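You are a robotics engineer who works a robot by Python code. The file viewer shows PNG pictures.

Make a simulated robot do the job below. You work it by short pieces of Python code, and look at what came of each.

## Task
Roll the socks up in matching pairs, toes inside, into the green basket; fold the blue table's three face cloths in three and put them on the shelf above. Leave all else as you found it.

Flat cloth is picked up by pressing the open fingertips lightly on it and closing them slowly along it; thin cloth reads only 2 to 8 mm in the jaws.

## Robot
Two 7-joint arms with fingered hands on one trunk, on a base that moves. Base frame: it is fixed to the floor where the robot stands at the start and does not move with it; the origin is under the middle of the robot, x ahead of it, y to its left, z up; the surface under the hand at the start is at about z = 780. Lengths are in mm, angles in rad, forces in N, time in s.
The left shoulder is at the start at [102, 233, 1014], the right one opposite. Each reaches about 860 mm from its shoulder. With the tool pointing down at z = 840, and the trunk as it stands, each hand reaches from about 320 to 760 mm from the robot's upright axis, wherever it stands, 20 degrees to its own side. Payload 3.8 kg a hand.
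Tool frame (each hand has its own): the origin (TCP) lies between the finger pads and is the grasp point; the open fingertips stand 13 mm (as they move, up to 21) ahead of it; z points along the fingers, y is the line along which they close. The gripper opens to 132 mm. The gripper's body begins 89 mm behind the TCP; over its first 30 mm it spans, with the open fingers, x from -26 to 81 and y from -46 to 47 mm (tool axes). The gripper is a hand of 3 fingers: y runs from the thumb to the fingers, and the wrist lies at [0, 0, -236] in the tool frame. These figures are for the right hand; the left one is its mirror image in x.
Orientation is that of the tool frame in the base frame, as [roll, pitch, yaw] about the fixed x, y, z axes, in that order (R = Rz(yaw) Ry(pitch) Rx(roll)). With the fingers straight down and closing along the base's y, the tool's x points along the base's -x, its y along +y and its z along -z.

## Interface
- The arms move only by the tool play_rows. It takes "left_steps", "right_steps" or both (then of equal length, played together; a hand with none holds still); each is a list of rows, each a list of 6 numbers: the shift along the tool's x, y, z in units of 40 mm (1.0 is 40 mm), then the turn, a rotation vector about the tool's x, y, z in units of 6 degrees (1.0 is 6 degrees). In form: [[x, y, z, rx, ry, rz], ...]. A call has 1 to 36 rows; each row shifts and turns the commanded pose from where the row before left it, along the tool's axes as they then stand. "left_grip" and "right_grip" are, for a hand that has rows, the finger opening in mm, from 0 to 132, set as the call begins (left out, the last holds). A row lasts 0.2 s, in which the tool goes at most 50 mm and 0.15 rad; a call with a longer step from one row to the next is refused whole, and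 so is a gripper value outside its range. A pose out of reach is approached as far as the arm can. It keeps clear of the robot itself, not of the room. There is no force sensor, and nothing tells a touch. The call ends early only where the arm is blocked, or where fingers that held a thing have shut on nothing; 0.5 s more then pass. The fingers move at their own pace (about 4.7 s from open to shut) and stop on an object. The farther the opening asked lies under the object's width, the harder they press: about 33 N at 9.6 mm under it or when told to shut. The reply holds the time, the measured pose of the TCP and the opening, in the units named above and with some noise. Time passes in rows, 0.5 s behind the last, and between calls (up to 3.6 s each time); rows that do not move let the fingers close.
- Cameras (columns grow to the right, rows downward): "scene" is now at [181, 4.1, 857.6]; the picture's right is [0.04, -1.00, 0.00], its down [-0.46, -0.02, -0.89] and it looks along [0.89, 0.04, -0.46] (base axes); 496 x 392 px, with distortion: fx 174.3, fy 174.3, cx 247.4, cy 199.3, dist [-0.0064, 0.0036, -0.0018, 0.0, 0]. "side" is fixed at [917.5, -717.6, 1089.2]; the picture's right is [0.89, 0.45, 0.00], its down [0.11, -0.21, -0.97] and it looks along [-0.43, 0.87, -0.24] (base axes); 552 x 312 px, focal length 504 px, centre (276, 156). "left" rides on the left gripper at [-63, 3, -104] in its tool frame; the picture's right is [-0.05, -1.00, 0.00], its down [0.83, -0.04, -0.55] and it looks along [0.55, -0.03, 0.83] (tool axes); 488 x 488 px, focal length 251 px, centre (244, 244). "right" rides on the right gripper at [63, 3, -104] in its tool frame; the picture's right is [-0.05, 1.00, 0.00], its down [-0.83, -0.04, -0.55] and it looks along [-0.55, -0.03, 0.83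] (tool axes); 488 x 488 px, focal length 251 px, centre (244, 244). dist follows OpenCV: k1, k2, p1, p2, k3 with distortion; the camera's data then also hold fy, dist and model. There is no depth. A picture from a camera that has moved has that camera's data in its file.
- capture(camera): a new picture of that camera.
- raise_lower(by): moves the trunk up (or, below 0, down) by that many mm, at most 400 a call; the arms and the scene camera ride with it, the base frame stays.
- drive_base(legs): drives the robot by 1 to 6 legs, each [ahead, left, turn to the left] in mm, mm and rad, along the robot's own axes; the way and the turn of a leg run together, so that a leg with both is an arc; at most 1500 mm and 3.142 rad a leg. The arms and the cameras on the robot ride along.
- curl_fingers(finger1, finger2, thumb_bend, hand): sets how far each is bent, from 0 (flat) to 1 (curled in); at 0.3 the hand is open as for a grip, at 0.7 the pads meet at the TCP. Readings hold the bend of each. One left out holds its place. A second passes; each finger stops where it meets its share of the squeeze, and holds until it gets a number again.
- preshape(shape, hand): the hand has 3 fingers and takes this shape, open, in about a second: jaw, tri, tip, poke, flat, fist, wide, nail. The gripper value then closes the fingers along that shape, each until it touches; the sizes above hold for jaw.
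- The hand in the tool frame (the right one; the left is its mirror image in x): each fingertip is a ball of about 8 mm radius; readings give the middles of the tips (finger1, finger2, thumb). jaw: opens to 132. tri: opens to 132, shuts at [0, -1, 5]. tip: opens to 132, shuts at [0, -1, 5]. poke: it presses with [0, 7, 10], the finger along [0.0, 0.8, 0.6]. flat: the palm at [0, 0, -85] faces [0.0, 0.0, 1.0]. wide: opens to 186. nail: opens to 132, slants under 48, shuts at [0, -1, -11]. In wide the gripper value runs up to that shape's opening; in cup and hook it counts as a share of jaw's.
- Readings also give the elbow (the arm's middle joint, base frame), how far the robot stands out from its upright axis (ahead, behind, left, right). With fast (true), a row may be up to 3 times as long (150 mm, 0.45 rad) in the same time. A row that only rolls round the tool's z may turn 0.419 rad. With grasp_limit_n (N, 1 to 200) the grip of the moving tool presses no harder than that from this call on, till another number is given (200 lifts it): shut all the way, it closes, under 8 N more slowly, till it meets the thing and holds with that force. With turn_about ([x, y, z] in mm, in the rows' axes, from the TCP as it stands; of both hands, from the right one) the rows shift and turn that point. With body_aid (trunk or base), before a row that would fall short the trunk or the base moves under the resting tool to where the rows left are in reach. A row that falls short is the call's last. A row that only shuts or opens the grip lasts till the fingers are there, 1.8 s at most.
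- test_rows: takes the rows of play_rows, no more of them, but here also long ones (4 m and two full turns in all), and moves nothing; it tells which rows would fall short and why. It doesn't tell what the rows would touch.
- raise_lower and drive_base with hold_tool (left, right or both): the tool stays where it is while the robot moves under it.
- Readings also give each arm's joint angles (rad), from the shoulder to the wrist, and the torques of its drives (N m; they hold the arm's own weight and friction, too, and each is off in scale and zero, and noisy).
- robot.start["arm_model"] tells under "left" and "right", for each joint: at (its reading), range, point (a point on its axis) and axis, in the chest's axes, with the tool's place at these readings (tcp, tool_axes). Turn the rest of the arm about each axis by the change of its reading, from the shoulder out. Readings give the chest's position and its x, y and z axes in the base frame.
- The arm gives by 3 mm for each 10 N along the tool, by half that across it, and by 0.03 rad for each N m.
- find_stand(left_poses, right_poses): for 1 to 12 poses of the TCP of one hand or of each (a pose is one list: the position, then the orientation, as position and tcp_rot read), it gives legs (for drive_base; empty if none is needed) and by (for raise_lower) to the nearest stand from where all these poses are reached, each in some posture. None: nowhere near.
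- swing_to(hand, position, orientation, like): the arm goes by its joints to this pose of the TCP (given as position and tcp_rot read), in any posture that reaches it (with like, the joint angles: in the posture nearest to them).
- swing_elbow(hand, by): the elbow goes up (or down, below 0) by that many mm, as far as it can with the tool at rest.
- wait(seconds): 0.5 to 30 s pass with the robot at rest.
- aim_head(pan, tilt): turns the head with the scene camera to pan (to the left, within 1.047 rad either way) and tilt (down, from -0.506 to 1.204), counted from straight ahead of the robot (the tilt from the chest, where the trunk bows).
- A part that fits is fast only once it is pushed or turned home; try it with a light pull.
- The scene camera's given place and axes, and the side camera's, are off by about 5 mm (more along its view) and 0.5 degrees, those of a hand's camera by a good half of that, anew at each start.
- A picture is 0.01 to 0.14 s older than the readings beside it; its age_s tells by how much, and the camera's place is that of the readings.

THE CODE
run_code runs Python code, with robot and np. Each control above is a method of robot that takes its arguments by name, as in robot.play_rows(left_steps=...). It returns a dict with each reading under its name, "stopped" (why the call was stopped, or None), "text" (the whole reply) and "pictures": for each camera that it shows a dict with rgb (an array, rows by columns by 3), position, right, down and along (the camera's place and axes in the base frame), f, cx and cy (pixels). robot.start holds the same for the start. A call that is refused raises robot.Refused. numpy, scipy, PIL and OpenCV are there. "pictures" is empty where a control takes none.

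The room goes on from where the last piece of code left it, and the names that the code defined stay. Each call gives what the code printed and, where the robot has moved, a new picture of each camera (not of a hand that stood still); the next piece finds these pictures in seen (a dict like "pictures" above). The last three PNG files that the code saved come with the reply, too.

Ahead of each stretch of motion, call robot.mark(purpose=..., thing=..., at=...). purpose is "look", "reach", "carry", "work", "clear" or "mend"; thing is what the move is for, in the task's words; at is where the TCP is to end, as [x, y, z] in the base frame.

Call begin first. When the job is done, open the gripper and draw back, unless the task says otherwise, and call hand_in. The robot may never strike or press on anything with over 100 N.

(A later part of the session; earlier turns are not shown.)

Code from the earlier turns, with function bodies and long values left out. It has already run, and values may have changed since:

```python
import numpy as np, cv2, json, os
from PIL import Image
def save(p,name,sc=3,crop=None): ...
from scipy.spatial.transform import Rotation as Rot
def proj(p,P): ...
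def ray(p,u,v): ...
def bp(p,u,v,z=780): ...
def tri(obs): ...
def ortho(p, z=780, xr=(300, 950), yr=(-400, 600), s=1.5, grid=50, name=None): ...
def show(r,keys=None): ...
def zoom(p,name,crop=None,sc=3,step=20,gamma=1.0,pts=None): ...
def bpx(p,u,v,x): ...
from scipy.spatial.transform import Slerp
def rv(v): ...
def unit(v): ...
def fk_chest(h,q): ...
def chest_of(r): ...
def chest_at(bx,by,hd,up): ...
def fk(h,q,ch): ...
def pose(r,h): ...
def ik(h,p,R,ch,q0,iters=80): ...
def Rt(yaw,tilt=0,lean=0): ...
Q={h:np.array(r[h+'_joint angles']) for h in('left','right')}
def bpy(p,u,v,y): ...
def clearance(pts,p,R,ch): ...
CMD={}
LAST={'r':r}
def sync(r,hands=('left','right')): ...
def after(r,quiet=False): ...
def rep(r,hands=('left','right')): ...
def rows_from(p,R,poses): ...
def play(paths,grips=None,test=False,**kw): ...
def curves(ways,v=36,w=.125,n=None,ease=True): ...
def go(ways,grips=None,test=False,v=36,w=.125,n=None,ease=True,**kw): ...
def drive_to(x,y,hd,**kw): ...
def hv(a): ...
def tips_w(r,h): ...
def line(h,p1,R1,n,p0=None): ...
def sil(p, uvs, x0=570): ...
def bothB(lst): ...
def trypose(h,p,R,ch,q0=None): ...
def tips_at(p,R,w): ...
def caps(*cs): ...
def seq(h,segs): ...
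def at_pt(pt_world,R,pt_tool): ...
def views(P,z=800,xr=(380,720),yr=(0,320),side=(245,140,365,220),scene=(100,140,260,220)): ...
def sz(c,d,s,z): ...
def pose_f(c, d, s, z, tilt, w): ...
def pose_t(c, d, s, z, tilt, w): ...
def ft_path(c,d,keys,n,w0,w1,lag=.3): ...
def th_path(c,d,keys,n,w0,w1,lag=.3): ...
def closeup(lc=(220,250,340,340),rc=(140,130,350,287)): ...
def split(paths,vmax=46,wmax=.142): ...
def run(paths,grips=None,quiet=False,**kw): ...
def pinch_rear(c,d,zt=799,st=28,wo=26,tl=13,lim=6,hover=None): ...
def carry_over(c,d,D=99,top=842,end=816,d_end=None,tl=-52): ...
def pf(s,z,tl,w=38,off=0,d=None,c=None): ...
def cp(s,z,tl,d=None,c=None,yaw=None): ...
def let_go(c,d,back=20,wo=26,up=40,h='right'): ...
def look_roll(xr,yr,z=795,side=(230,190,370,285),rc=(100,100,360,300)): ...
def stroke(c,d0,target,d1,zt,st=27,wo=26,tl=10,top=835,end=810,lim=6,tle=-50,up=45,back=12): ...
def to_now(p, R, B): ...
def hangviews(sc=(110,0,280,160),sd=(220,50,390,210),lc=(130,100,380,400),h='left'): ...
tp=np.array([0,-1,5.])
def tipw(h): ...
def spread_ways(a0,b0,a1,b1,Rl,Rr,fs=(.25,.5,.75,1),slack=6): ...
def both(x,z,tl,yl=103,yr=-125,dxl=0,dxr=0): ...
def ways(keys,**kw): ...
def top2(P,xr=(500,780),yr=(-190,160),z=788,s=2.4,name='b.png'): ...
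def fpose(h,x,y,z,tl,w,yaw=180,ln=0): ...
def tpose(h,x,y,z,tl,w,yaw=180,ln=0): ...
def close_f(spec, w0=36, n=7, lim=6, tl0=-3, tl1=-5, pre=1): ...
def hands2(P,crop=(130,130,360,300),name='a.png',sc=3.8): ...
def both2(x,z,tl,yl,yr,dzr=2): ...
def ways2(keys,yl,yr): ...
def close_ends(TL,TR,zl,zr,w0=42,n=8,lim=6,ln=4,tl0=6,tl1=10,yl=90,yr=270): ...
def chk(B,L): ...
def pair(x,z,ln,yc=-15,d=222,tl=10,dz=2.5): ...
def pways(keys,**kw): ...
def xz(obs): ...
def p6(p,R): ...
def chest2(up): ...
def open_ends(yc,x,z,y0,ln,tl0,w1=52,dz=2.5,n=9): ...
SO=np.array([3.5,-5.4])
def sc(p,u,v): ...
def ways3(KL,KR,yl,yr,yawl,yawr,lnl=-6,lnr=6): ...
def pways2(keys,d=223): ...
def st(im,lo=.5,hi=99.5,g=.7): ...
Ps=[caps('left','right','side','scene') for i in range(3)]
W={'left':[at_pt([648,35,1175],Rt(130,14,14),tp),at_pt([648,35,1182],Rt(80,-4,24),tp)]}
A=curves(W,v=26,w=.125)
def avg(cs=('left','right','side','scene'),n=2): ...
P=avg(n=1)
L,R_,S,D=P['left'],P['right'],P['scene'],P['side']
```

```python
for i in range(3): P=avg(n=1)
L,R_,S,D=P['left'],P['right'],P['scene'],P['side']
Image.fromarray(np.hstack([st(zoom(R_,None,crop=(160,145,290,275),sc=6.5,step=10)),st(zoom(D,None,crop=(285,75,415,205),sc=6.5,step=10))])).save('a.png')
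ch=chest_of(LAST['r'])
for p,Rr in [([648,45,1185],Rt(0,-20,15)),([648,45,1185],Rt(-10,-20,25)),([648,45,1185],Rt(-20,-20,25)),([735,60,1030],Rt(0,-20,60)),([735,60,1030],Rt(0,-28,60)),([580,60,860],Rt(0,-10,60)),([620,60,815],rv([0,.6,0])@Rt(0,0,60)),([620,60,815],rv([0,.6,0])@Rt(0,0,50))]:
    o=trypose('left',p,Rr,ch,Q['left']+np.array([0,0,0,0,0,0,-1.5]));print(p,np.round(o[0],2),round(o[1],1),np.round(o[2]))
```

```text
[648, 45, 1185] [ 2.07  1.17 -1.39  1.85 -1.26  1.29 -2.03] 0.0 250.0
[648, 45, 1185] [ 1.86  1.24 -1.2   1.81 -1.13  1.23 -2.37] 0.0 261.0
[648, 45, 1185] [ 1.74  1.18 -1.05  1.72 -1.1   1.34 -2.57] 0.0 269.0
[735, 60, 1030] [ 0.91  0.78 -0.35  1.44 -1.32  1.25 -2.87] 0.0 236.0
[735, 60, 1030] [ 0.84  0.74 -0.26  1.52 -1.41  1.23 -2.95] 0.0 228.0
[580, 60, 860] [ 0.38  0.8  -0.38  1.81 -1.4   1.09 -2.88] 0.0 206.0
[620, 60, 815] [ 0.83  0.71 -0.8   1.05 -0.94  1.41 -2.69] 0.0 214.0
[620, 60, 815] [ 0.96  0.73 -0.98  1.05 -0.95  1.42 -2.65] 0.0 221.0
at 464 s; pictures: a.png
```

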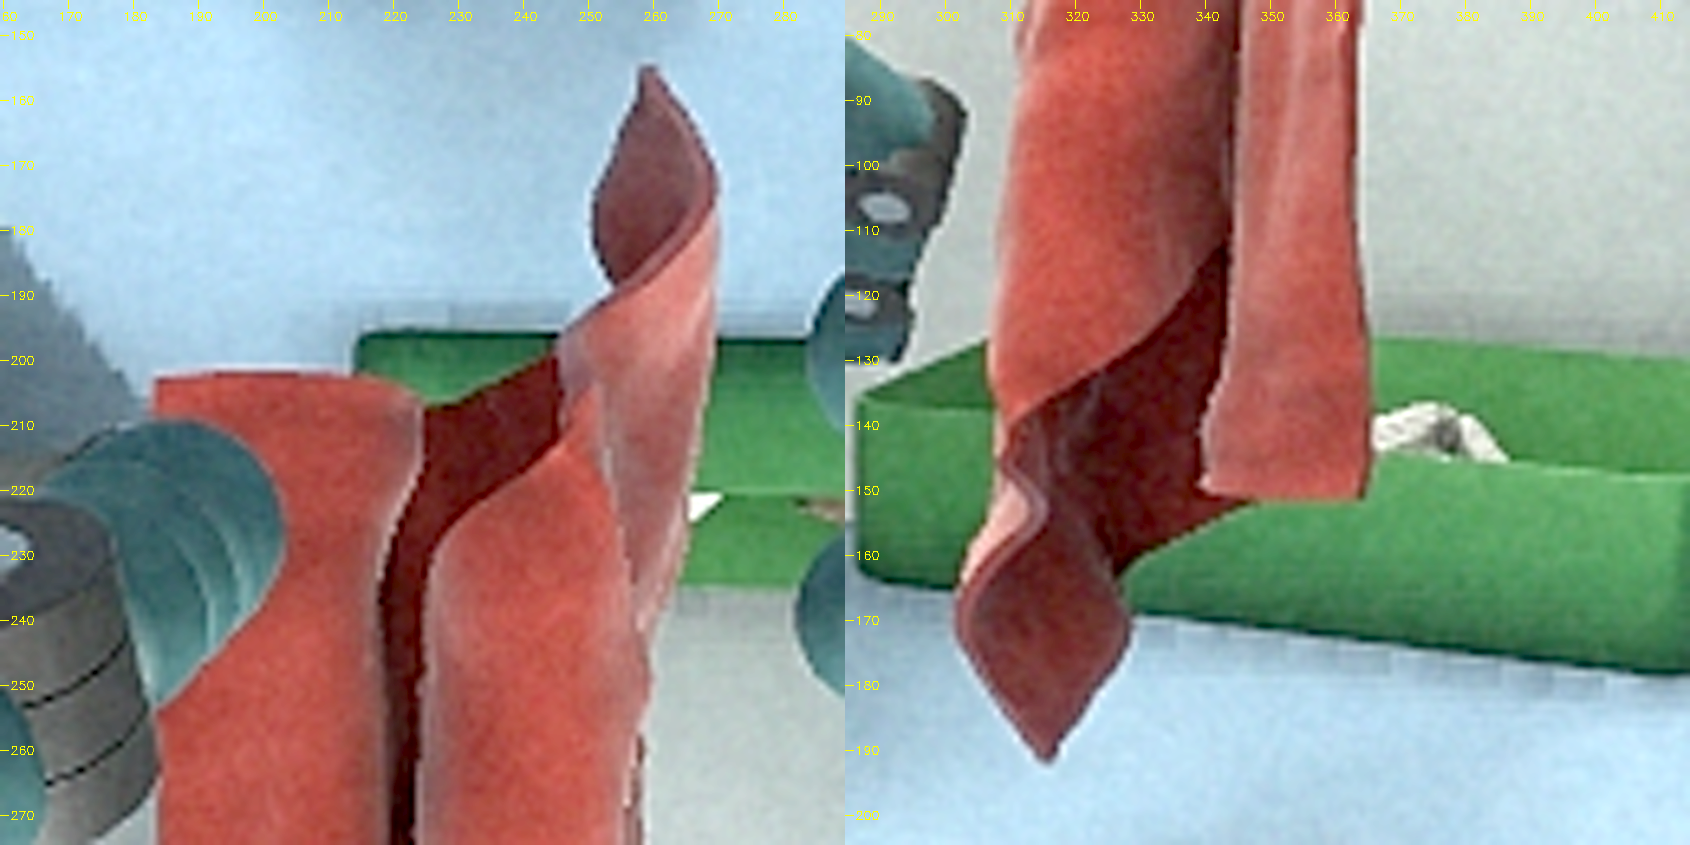

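```python
cB=tri([(R_,184,202.5),(D,364.5,150.5)]);print(cB)
for u,v in ((198,201.5),(212,202),(221,205)):
    best=min(((np.abs(proj(D,bpy(R_,u,v,y))[1]-150.8-0),y) for y in np.arange(-20,100,1.)));X=bpy(R_,u,v,best[1]);print(u,X,proj(D,X))
print(tri([(R_,223.5,207),(D,339.5,148.5)]))
print('O',proj(L,tipw('left')),[bp(L,326,164,z) for z in (1165,1175,1185)])
W={'left':[at_pt([648,42,1184],Rt(42,-12,20),tp),at_pt([650,50,1185],Rt(5,-16,20),tp)]}
A=curves(W,v=26,w=.125);print(len(A['left']))
t=play(dict(A),test=True)
```

```text
(array([711.14, -14.24, 923.26]), [0.4512138354984594, 0.4512138354984733])
198 [696.73  -3.   918.49] [357.36 150.78]
212 [681.72  14.   913.33] [351.25 150.83]
221 [674.65  61.   902.97] [356.   150.78]
(array([665.47,   6.92, 919.27]), [2.359921343002546, 2.3599213430025396])
O [246.93 229.09] [array([ 676.49,  -11.17, 1165.  ]), array([ 675.42,   -8.4 , 1175.  ]), array([ 674.34,   -5.62, 1185.  ])]
13
every row is in reach
left fingertips at the last pose, as now bent (base frame): [[659.0, 39.0, 1191.0], [657.0, 62.0, 1183.0], [645.0, 50.0, 1184.0]]
at 464 s; pictures: scene, side
```

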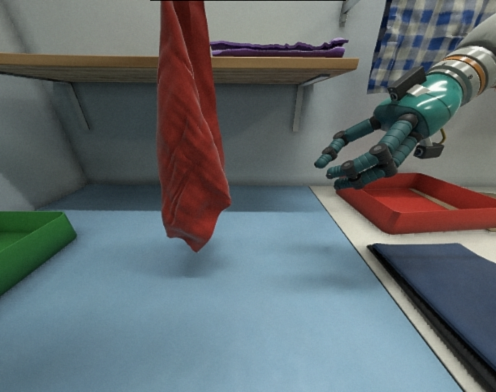

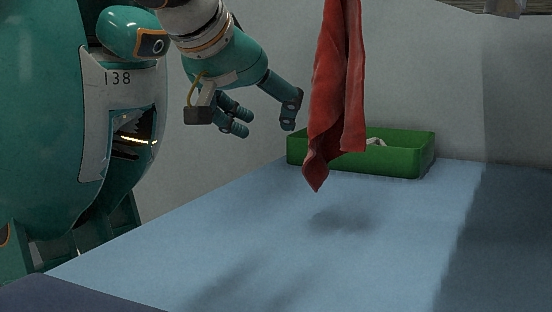

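```python
robot.mark(purpose='reach',thing='red face cloth',at=[622,-10,940])
W={'left':[at_pt([648,42,1184],Rt(42,-12,20),tp),at_pt([650,50,1186],Rt(7,-16,20),tp)],
   'right':[(np.array([622,-150,975.]),Rt(175,3,57)),(np.array([610,-105,960.]),Rt(168,2,66))]}
A=curves(W,v=26,w=.11);print(len(A['left']))
r=run(A)
for i in range(2): P=avg(n=1)
L,R_,S,D=P['left'],P['right'],P['scene'],P['side']
Image.fromarray(np.hstack([st(zoom(S,None,crop=(110,0,330,260),sc=4.,step=20)),st(zoom(D,None,crop=(200,0,430,260),sc=4.,step=20))])).save('a.png')
Image.fromarray(np.hstack([st(zoom(R_,None,crop=(110,90,380,430),sc=3.2,step=20)),st(zoom(L,None,crop=(110,40,410,380),sc=3.2,step=20))])).save('b.png')
```

```text
14
left t 467.5 pos [ 650.1   51.4 1191.5] err [ 0.64 -0.26  0.71] rot [ 0.15 -0.11 -0.03] w 0.0 tips [[-11.9, 7.4, 6.3], [12.2, 4.5, 5.5], [0.0, -6.8, 5.3]] 
    q [1.997, 1.194, -1.309, 1.81, -1.218, 1.311, -1.972] tq [13.01, 1.72, 6.54, -2.86, -0.24, -0.45, 0.07] elb [422.1, 371.3, 1341.7]
right t 467.5 pos [ 611.  -105.5  960.6] err [ 1.  -0.5  0.6] rot [ 0.07 -0.18  0.2 ] w 40.6 tips [[12.7, 28.5, 5.2], [-11.6, 28.3, 5.0], [0.4, -29.0, 3.9]] 
    q [1.319, 1.232, -1.559, 2.007, -0.168, 0.222, -0.157] tq [12.21, 4.75, 6.15, 1.54, 0.05, 0.23, 0.0] elb [414.9, -542.0, 1186.1]
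at 469 s; pictures: scene, right, left, side, a.png, b.png
```

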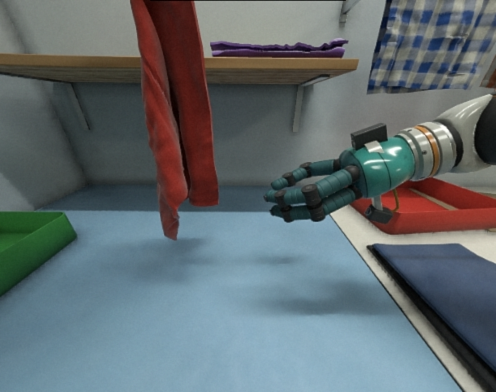

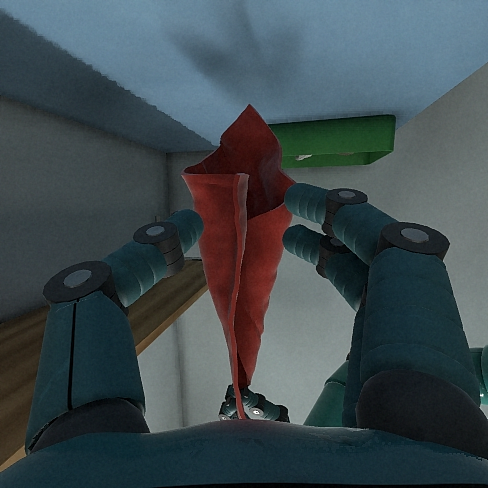

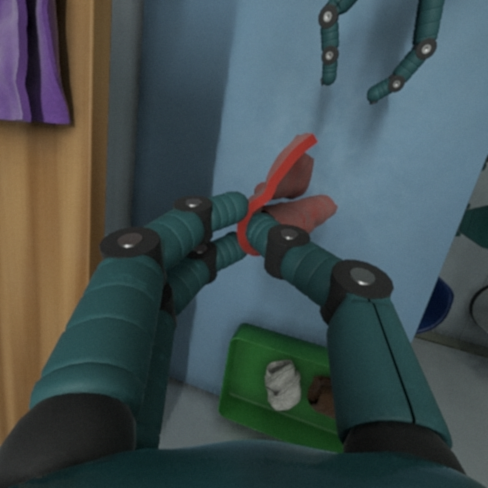

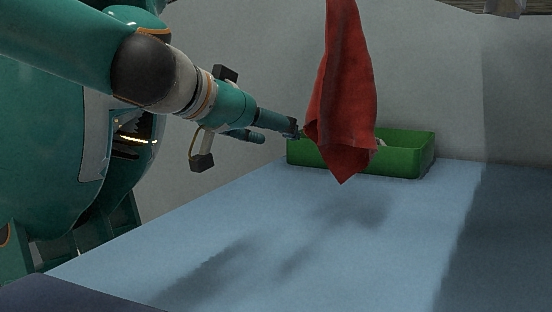

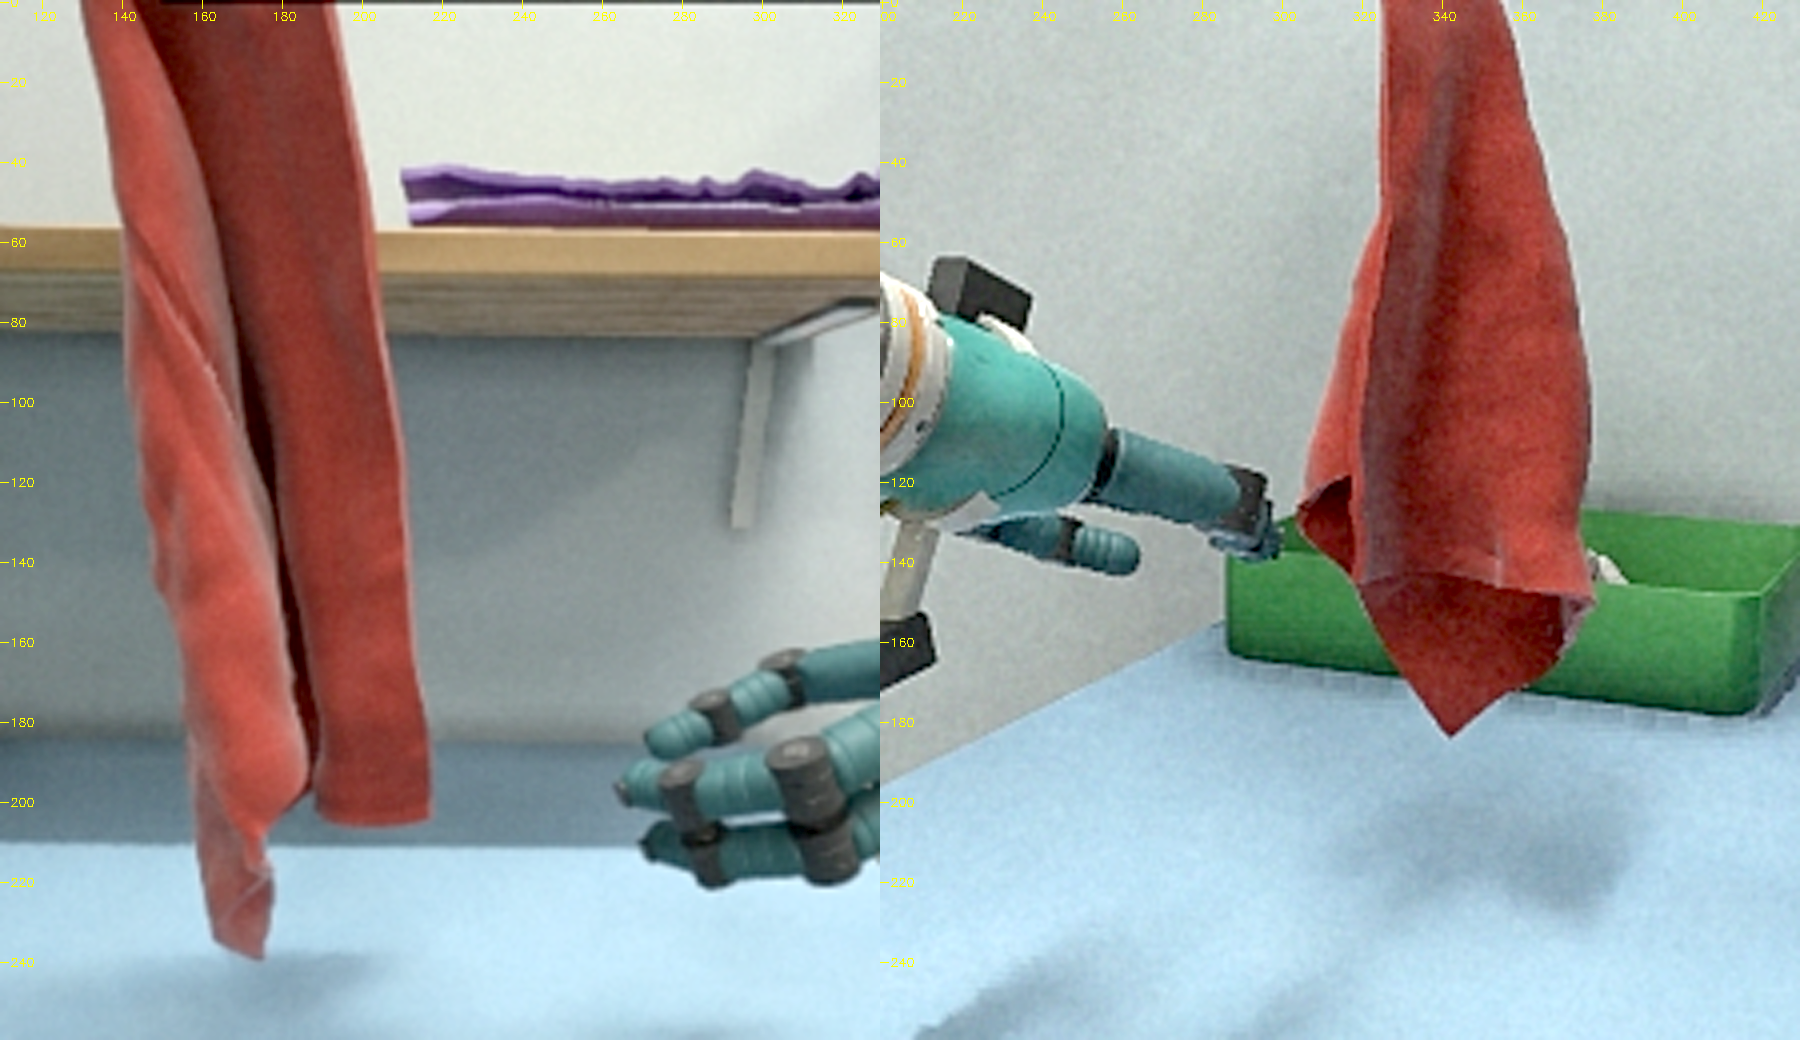

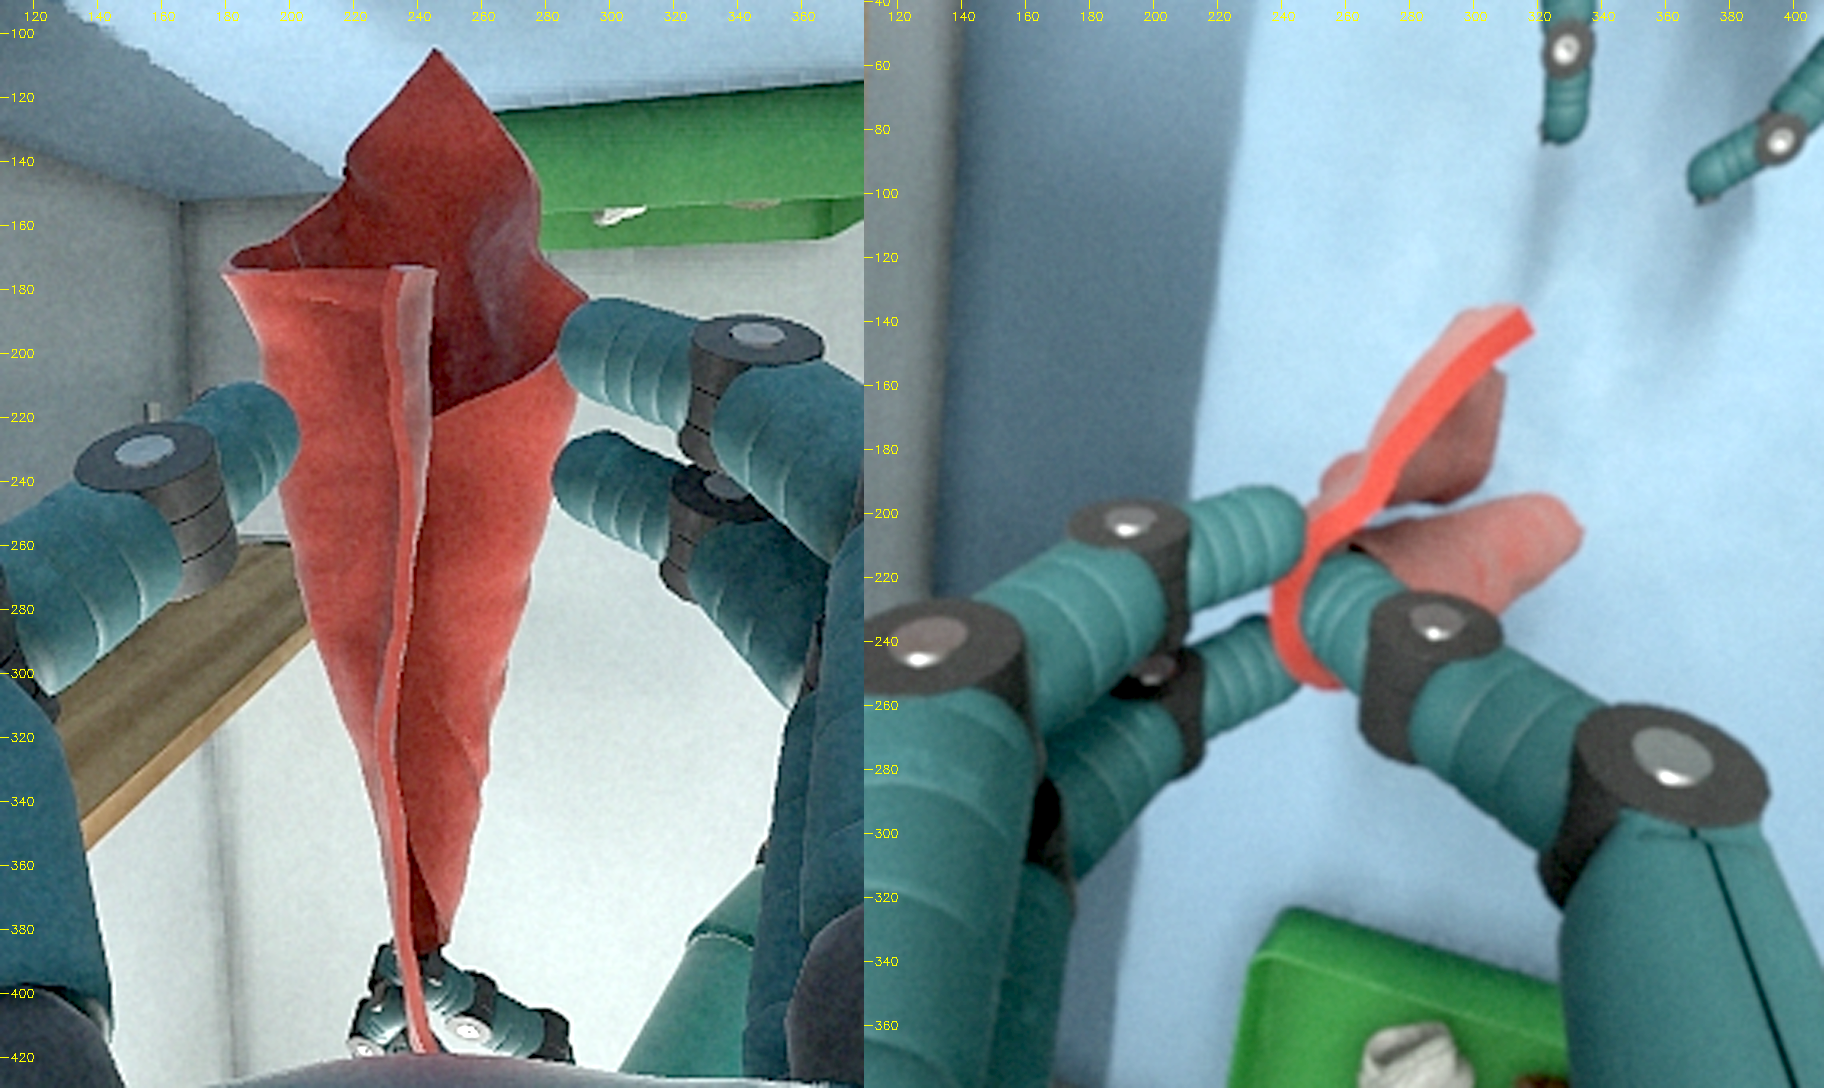

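```python
for i in range(3): P=avg(n=1)
L,R_,S,D=P['left'],P['right'],P['scene'],P['side']
Image.fromarray(np.hstack([st(zoom(R_,None,crop=(190,150,290,260),sc=6.,step=10)),st(zoom(S,None,crop=(170,150,240,216),sc=10.,step=10)),st(zoom(D,None,crop=(295,100,361,166),sc=10.,step=10))])).save('a.png')
print(tri([(R_,233,173),sc(S,217,204)]),tri([(R_,233,173),(D,319,145)]),tri([(R_,244,173),sc(S,200,205.5)]))
```

```text
(array([643.46,  -9.98, 923.68]), [1.07480003599264, 1.0748000359923773]) (array([640.64, -17.66, 924.2 ]), [0.6292721851670878, 0.6292721851672044]) (array([640.94,  18.95, 921.44]), [1.6138929820622574, 1.6138929820622065])
at 469 s; pictures: a.png
```

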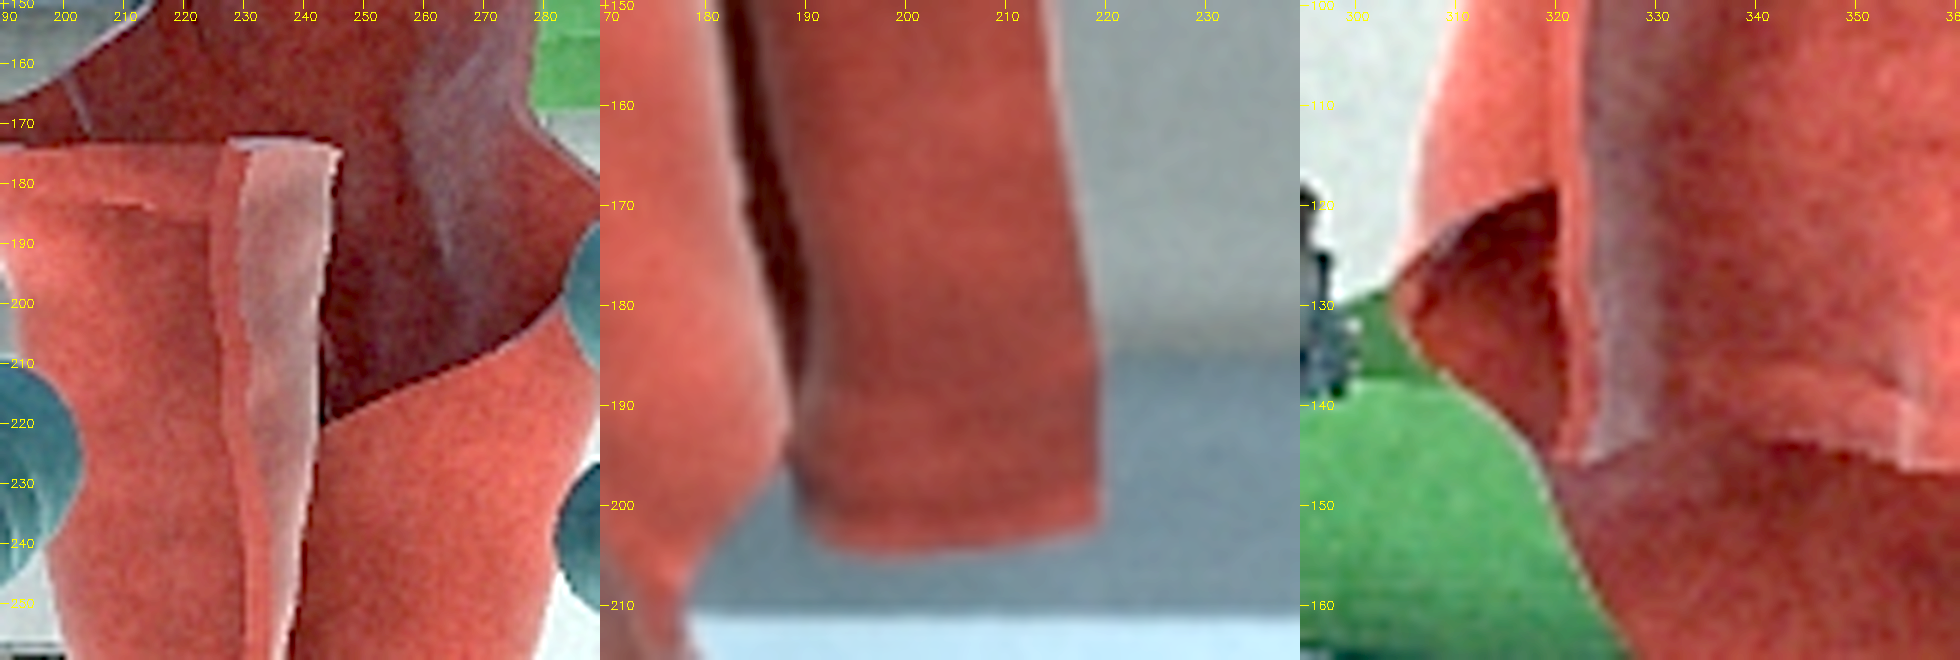

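```python
Rb=Rt(177,2,72);GB=np.array([642,6,946.])
robot.mark(purpose='reach',thing='red face cloth',at=list(GB))
W={'right':[at_pt(GB-Rb[:,2]*48,Rb,tp),at_pt(GB,Rb,tp)]}
A=curves(W,v=22,w=.1);print(len(A['right']))
r=run(A,{'right':32})
P=avg(n=1)
L,R_,S,D=P['left'],P['right'],P['scene'],P['side']
Image.fromarray(np.hstack([st(zoom(R_,None,crop=(150,130,340,300),sc=4.,step=10)),st(zoom(S,None,crop=(170,160,255,228),sc=10.,step=10))])).save('a.png')
```

```text
7
right t 471.0 pos [641.9   0.9 947.5] err [ 1.2  -0.41 -0.01] rot [ 0.1  -0.09  0.42] w 33.0 tips [[12.9, 23.9, 5.0], [-12.5, 23.9, 5.0], [-0.1, -25.2, 4.4]] 
    q [1.297, 0.864, -1.471, 1.66, -0.173, 0.38, -0.197] tq [14.48, 4.17, 7.25, 1.64, 0.24, 0.11, -0.07] elb [477.0, -458.0, 1128.1]
at 471 s; pictures: scene, right, side, a.png
```

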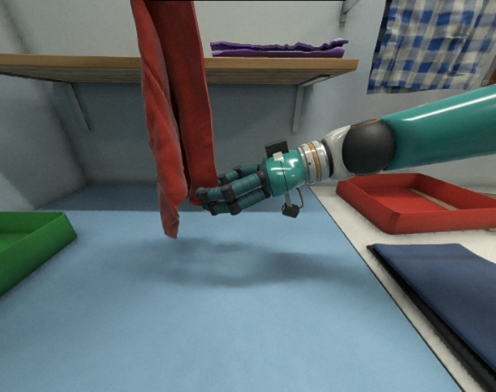

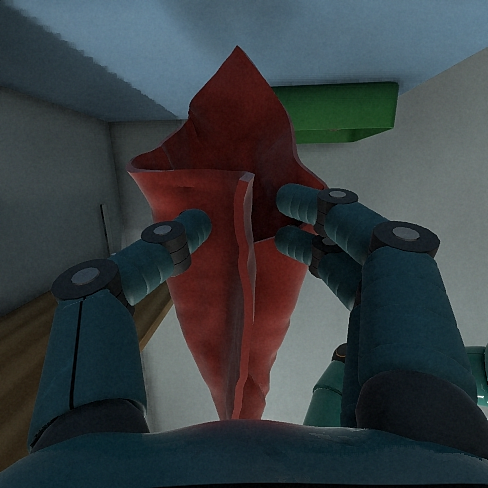

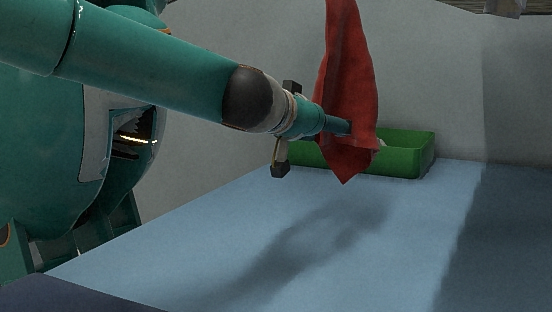

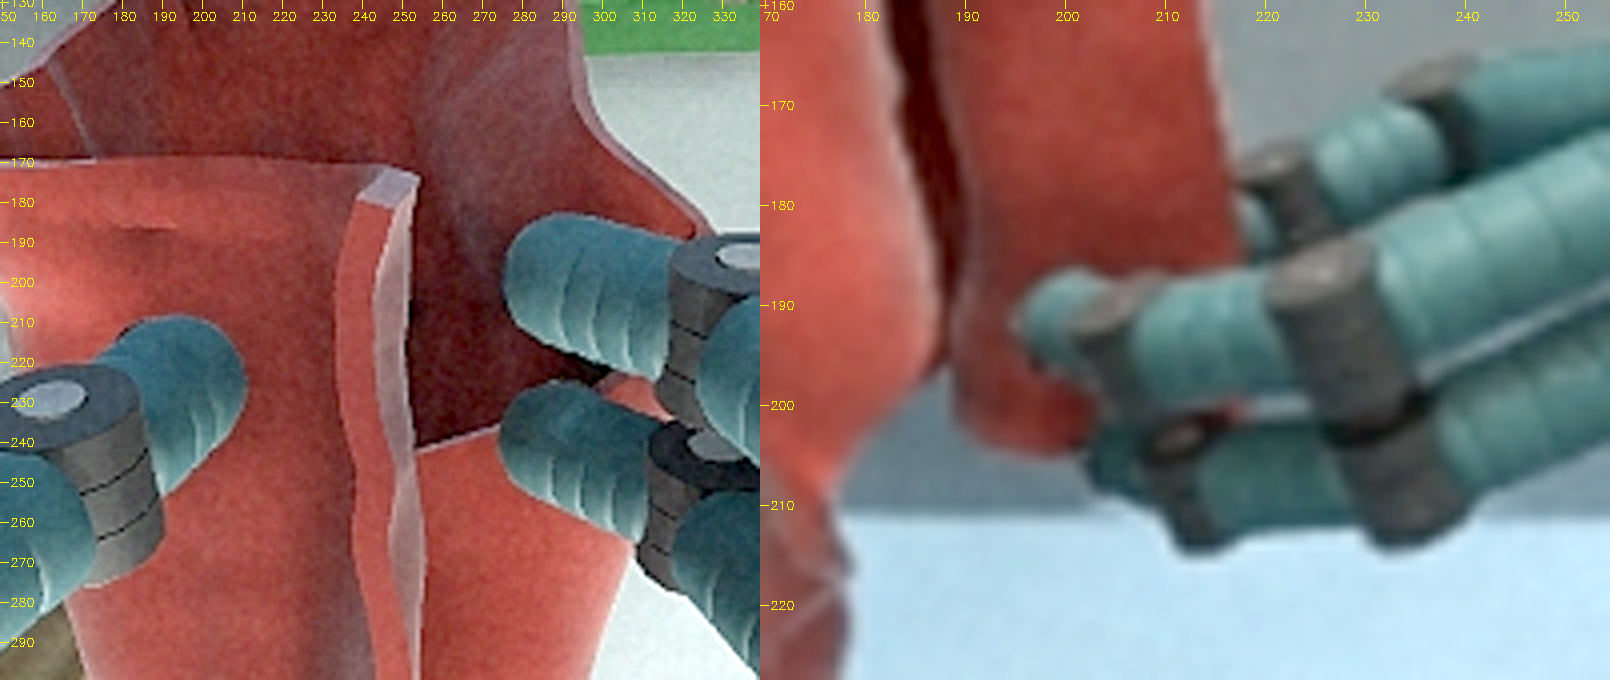

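```python
A={'right':[CMD['right']]*6}
r=run(A,{'right':0},grasp_limit_n=7)
P=avg(n=1)
L,R_,S,D=P['left'],P['right'],P['scene'],P['side']
Image.fromarray(np.hstack([st(zoom(R_,None,crop=(150,130,340,300),sc=4.,step=10)),st(zoom(S,None,crop=(170,160,255,228),sc=10.,step=10))])).save('a.png')
print(tipw('left'),tipw('right'),np.linalg.norm(tipw('left')-tipw('right')))
print(proj(S,tipw('right'))-SO)
```

```text
right t 474.3 pos [641.9   0.7 947.4] err [ 1.2  -0.61 -0.11] rot [ 0.1  -0.09  0.42] w 0.0 tips [[12.2, 9.3, 6.4], [-12.4, 7.5, 6.2], [0.7, -6.2, 5.5]] 
    q [1.297, 0.866, -1.471, 1.66, -0.173, 0.38, -0.197] tq [14.96, 4.38, 6.83, 2.07, 0.29, 0.2, -0.02] elb [477.0, -458.0, 1128.1]
[ 650.   50. 1186.] [642.   6. 946.] 244.13111231467383
[206.16 193.15]
at 474 s; pictures: scene, right, side, a.png
```

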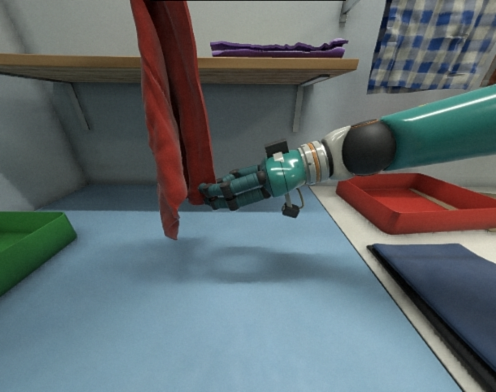

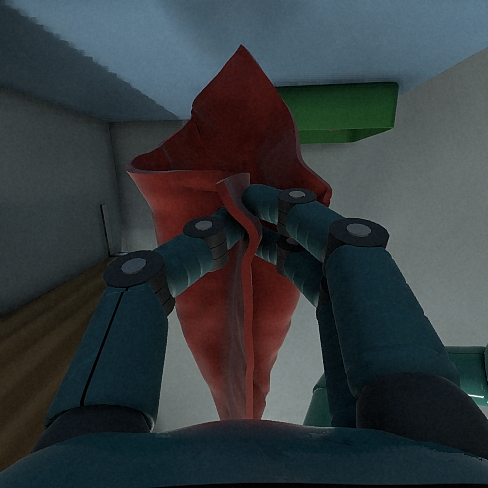

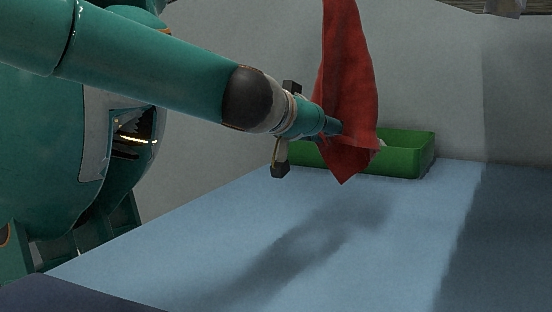

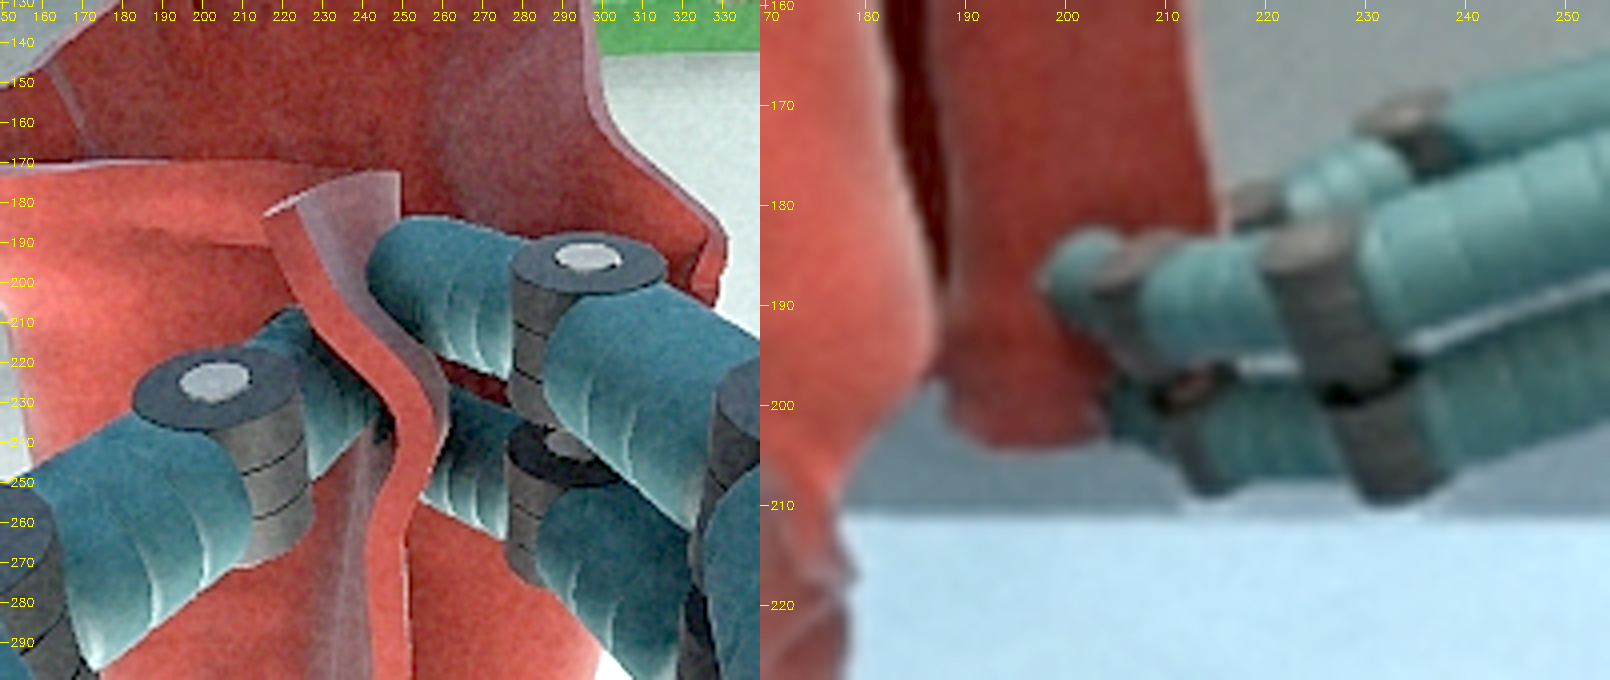

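```python
def RL(phi,Ln,yaw=0): return rv([0,np.radians(phi),0])@Rt(yaw,0,Ln)
a0,b0=tipw('left'),tipw('right')
YL,YR=88,-149
a1,b1=np.array([738,YL,1036.]),np.array([738,YR,1064.])
Rl0,Rr0=CMD['left'][1],CMD['right'][1]
def slerp(Ra,Rb): 
    s=Slerp([0,1],Rot.from_matrix([Ra,Rb]));return lambda f:s(f).as_matrix()
def plan(Ln,yaw,ph):
    W=spread_ways(a0,b0,a1,b1,slerp(Rl0,RL(ph,Ln,yaw)),slerp(Rr0,Rt(180,28,8)),slack=6)
    KR=[(745,1042,30),(720,1022,30),(668,990,27),(603,926,20),(556,872,5),(590,838,-12),(630,805,-28)]
    KL=[(745,1014,ph),(724,994,ph),(680,965,ph),(620,904,ph*.7),(562,845,-3),(580,825,15),(600,810,32)]
    W2={'left':[at_pt([x,YL,z],RL(p,Ln,yaw),tp) for x,z,p in KL],'right':[at_pt([x,YR,z],Rt(180,t,6),tp) for x,z,t in KR]}
    return W,W2
for Ln,yaw,ph in ((50,0,-25),(50,10,-25),(42,5,-25),(58,8,-20)):
    W,W2=plan(Ln,yaw,ph)
    t=robot.test_rows(**{h+'_steps':rows_from(*CMD[h],W[h]+W2[h]) for h in W})
    print(Ln,yaw,ph,t['text'][:600])
    q=Q['left']
    for p,R in W['left']+W2['left']:
        o=trypose('left',p,R,ch,q);q=o[0]
    	#print(np.round(q,2),round(o[1],1))
        print(round(q[6],2),end=' ')
    print()
```

```text
50 0 -25 every row is in reach
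left fingertips at the last pose, as now bent (base frame): [[611.0, 81.0, 814.0], [600.0, 96.0, 799.0], [595.0, 89.0, 814.0]]
right fingertips at the last pose, as now bent (base frame): [[621.0, -160.0, 806.0], [624.0, -137.0, 809.0], [635.0, -149.0, 801.0]]
-2.17 -2.38 -2.59 -2.8 -2.84 -2.83 -2.79 -2.75 -2.68 -2.61 -2.6 
50 10 -25 every row is in reach
left fingertips at the last pose, as now bent (base frame): [[612.0, 82.0, 813.0], [599.0, 97.0, 800.0], [595.0, 88.0, 814.0]]
right fingertips at the last pose, as now bent (base frame): [[621.0, -160.0, 806.0], [624.0, -137.0, 809.0], [635.0, -149.0, 801.0]]
-2.11 -2.28 -2.45 -2.63 -2.66 -2.65 -2.61 -2.57 -2.5 -2.42 -2.39 
42 5 -25 every row is in reach
left fingertips at the last pose, as now bent (base frame): [[611.0, 80.0, 812.0], [600.0, 98.0, 800.0], [595.0, 89.0, 814.0]]
right fingertips at the last pose, as now bent (base frame): [[621.0, -160.0, 806.0], [624.0, -137.0, 809.0], [635.0, -149.0, 801.0]]
-2.11 -2.27 -2.42 -2.58 -2.6 -2.57 -2.5 -2.44 -2.41 -2.44 -2.47 
58 8 -20 every row is in reach
left fingertips at the last pose, as now bent (base frame): [[613.0, 83.0, 814.0], [599.0, 96.0, 799.0], [595.0, 89.0, 814.0]]
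right fingertips at the last pose, as now bent (base frame): [[621.0, -160.0, 806.0], [624.0, -137.0, 809.0], [635.0, -149.0, 801.0]]
-2.15 -2.36 -2.55 -2.75 -2.8 -2.79 -2.77 -2.76 -2.71 -2.56 -2.47
at 474 s; pictures: scene, side
```

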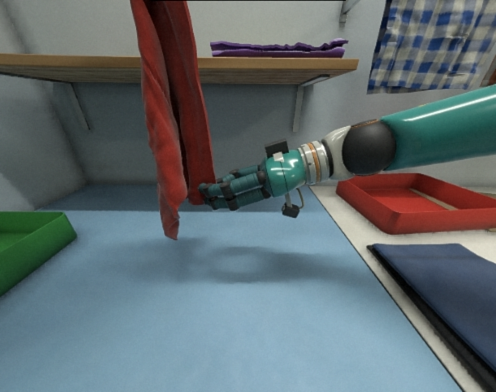

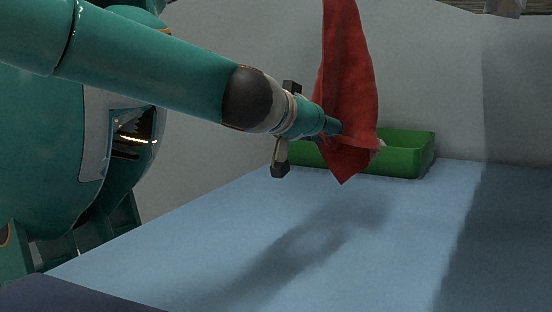

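```python
a1,b1=np.array([738,YL,1044.]),np.array([738,YR,1072.])
robot.mark(purpose='work',thing='red face cloth',at=list(a1))
W=spread_ways(a0,b0,a1,b1,slerp(Rl0,RL(-22,55,5)),slerp(Rr0,Rt(180,28,8)),slack=6)
for h in W: W[h]=[(p+[0,0,18*np.sin(np.pi*f)],R) for (p,R),f in zip(W[h],(.25,.5,.75,1))]
print([np.round(p) for p,R in W['left']],[np.round(p) for p,R in W['right']])
A=curves(W,v=22,w=.1);print(len(A['left']))
r=run(A)
for i in range(2): P=avg(n=1)
L,R_,S,D=P['left'],P['right'],P['scene'],P['side']
Image.fromarray(np.hstack([st(zoom(S,None,crop=(110,30,360,260),sc=4.,step=20)),st(zoom(D,None,crop=(280,10,480,240),sc=4.,step=20))])).save('a.png')
Image.fromarray(np.hstack([st(zoom(L,None,sc=1.9,step=20)),st(zoom(R_,None,sc=1.9,step=20))])).save('b.png')
```

```text
[array([ 672.,   79., 1182.]), array([ 694.,   96., 1154.]), array([ 716.,  102., 1106.]), array([ 738.,   92., 1047.])] [array([664., -54., 978.]), array([ 687.,  -99., 1014.]), array([ 711., -132., 1046.]), array([ 735., -150., 1076.])]
14
left t 477.7 pos [ 738.3   92.6 1047.4] err [0.78 0.43 0.5 ] rot [ 0.1   0.42 -0.1 ] w 0.0 tips [[-11.9, 7.4, 6.3], [12.2, 4.5, 5.5], [0.0, -6.8, 5.3]] 
    q [1.204, 1.206, -1.002, 1.564, -0.834, 0.801, -2.99] tq [13.83, 6.63, 7.58, -0.09, 0.3, -0.58, 0.03] elb [410.0, 429.1, 1172.1]
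right t 477.7 pos [ 736.  -151.2 1076.2] err [ 1.21 -1.5   0.3 ] rot [-0.02 -0.34  0.06] w 0.0 tips [[12.2, 9.3, 6.4], [-12.0, 5.9, 5.2], [0.7, -6.2, 5.5]] 
    q [2.585, 0.661, -2.562, 1.738, -0.782, 0.403, 0.834] tq [13.09, 2.65, 2.59, -3.94, -0.11, -0.33, -0.06] elb [415.1, -310.1, 1454.1]
at 479 s; pictures: scene, right, left, side, a.png, b.png
```

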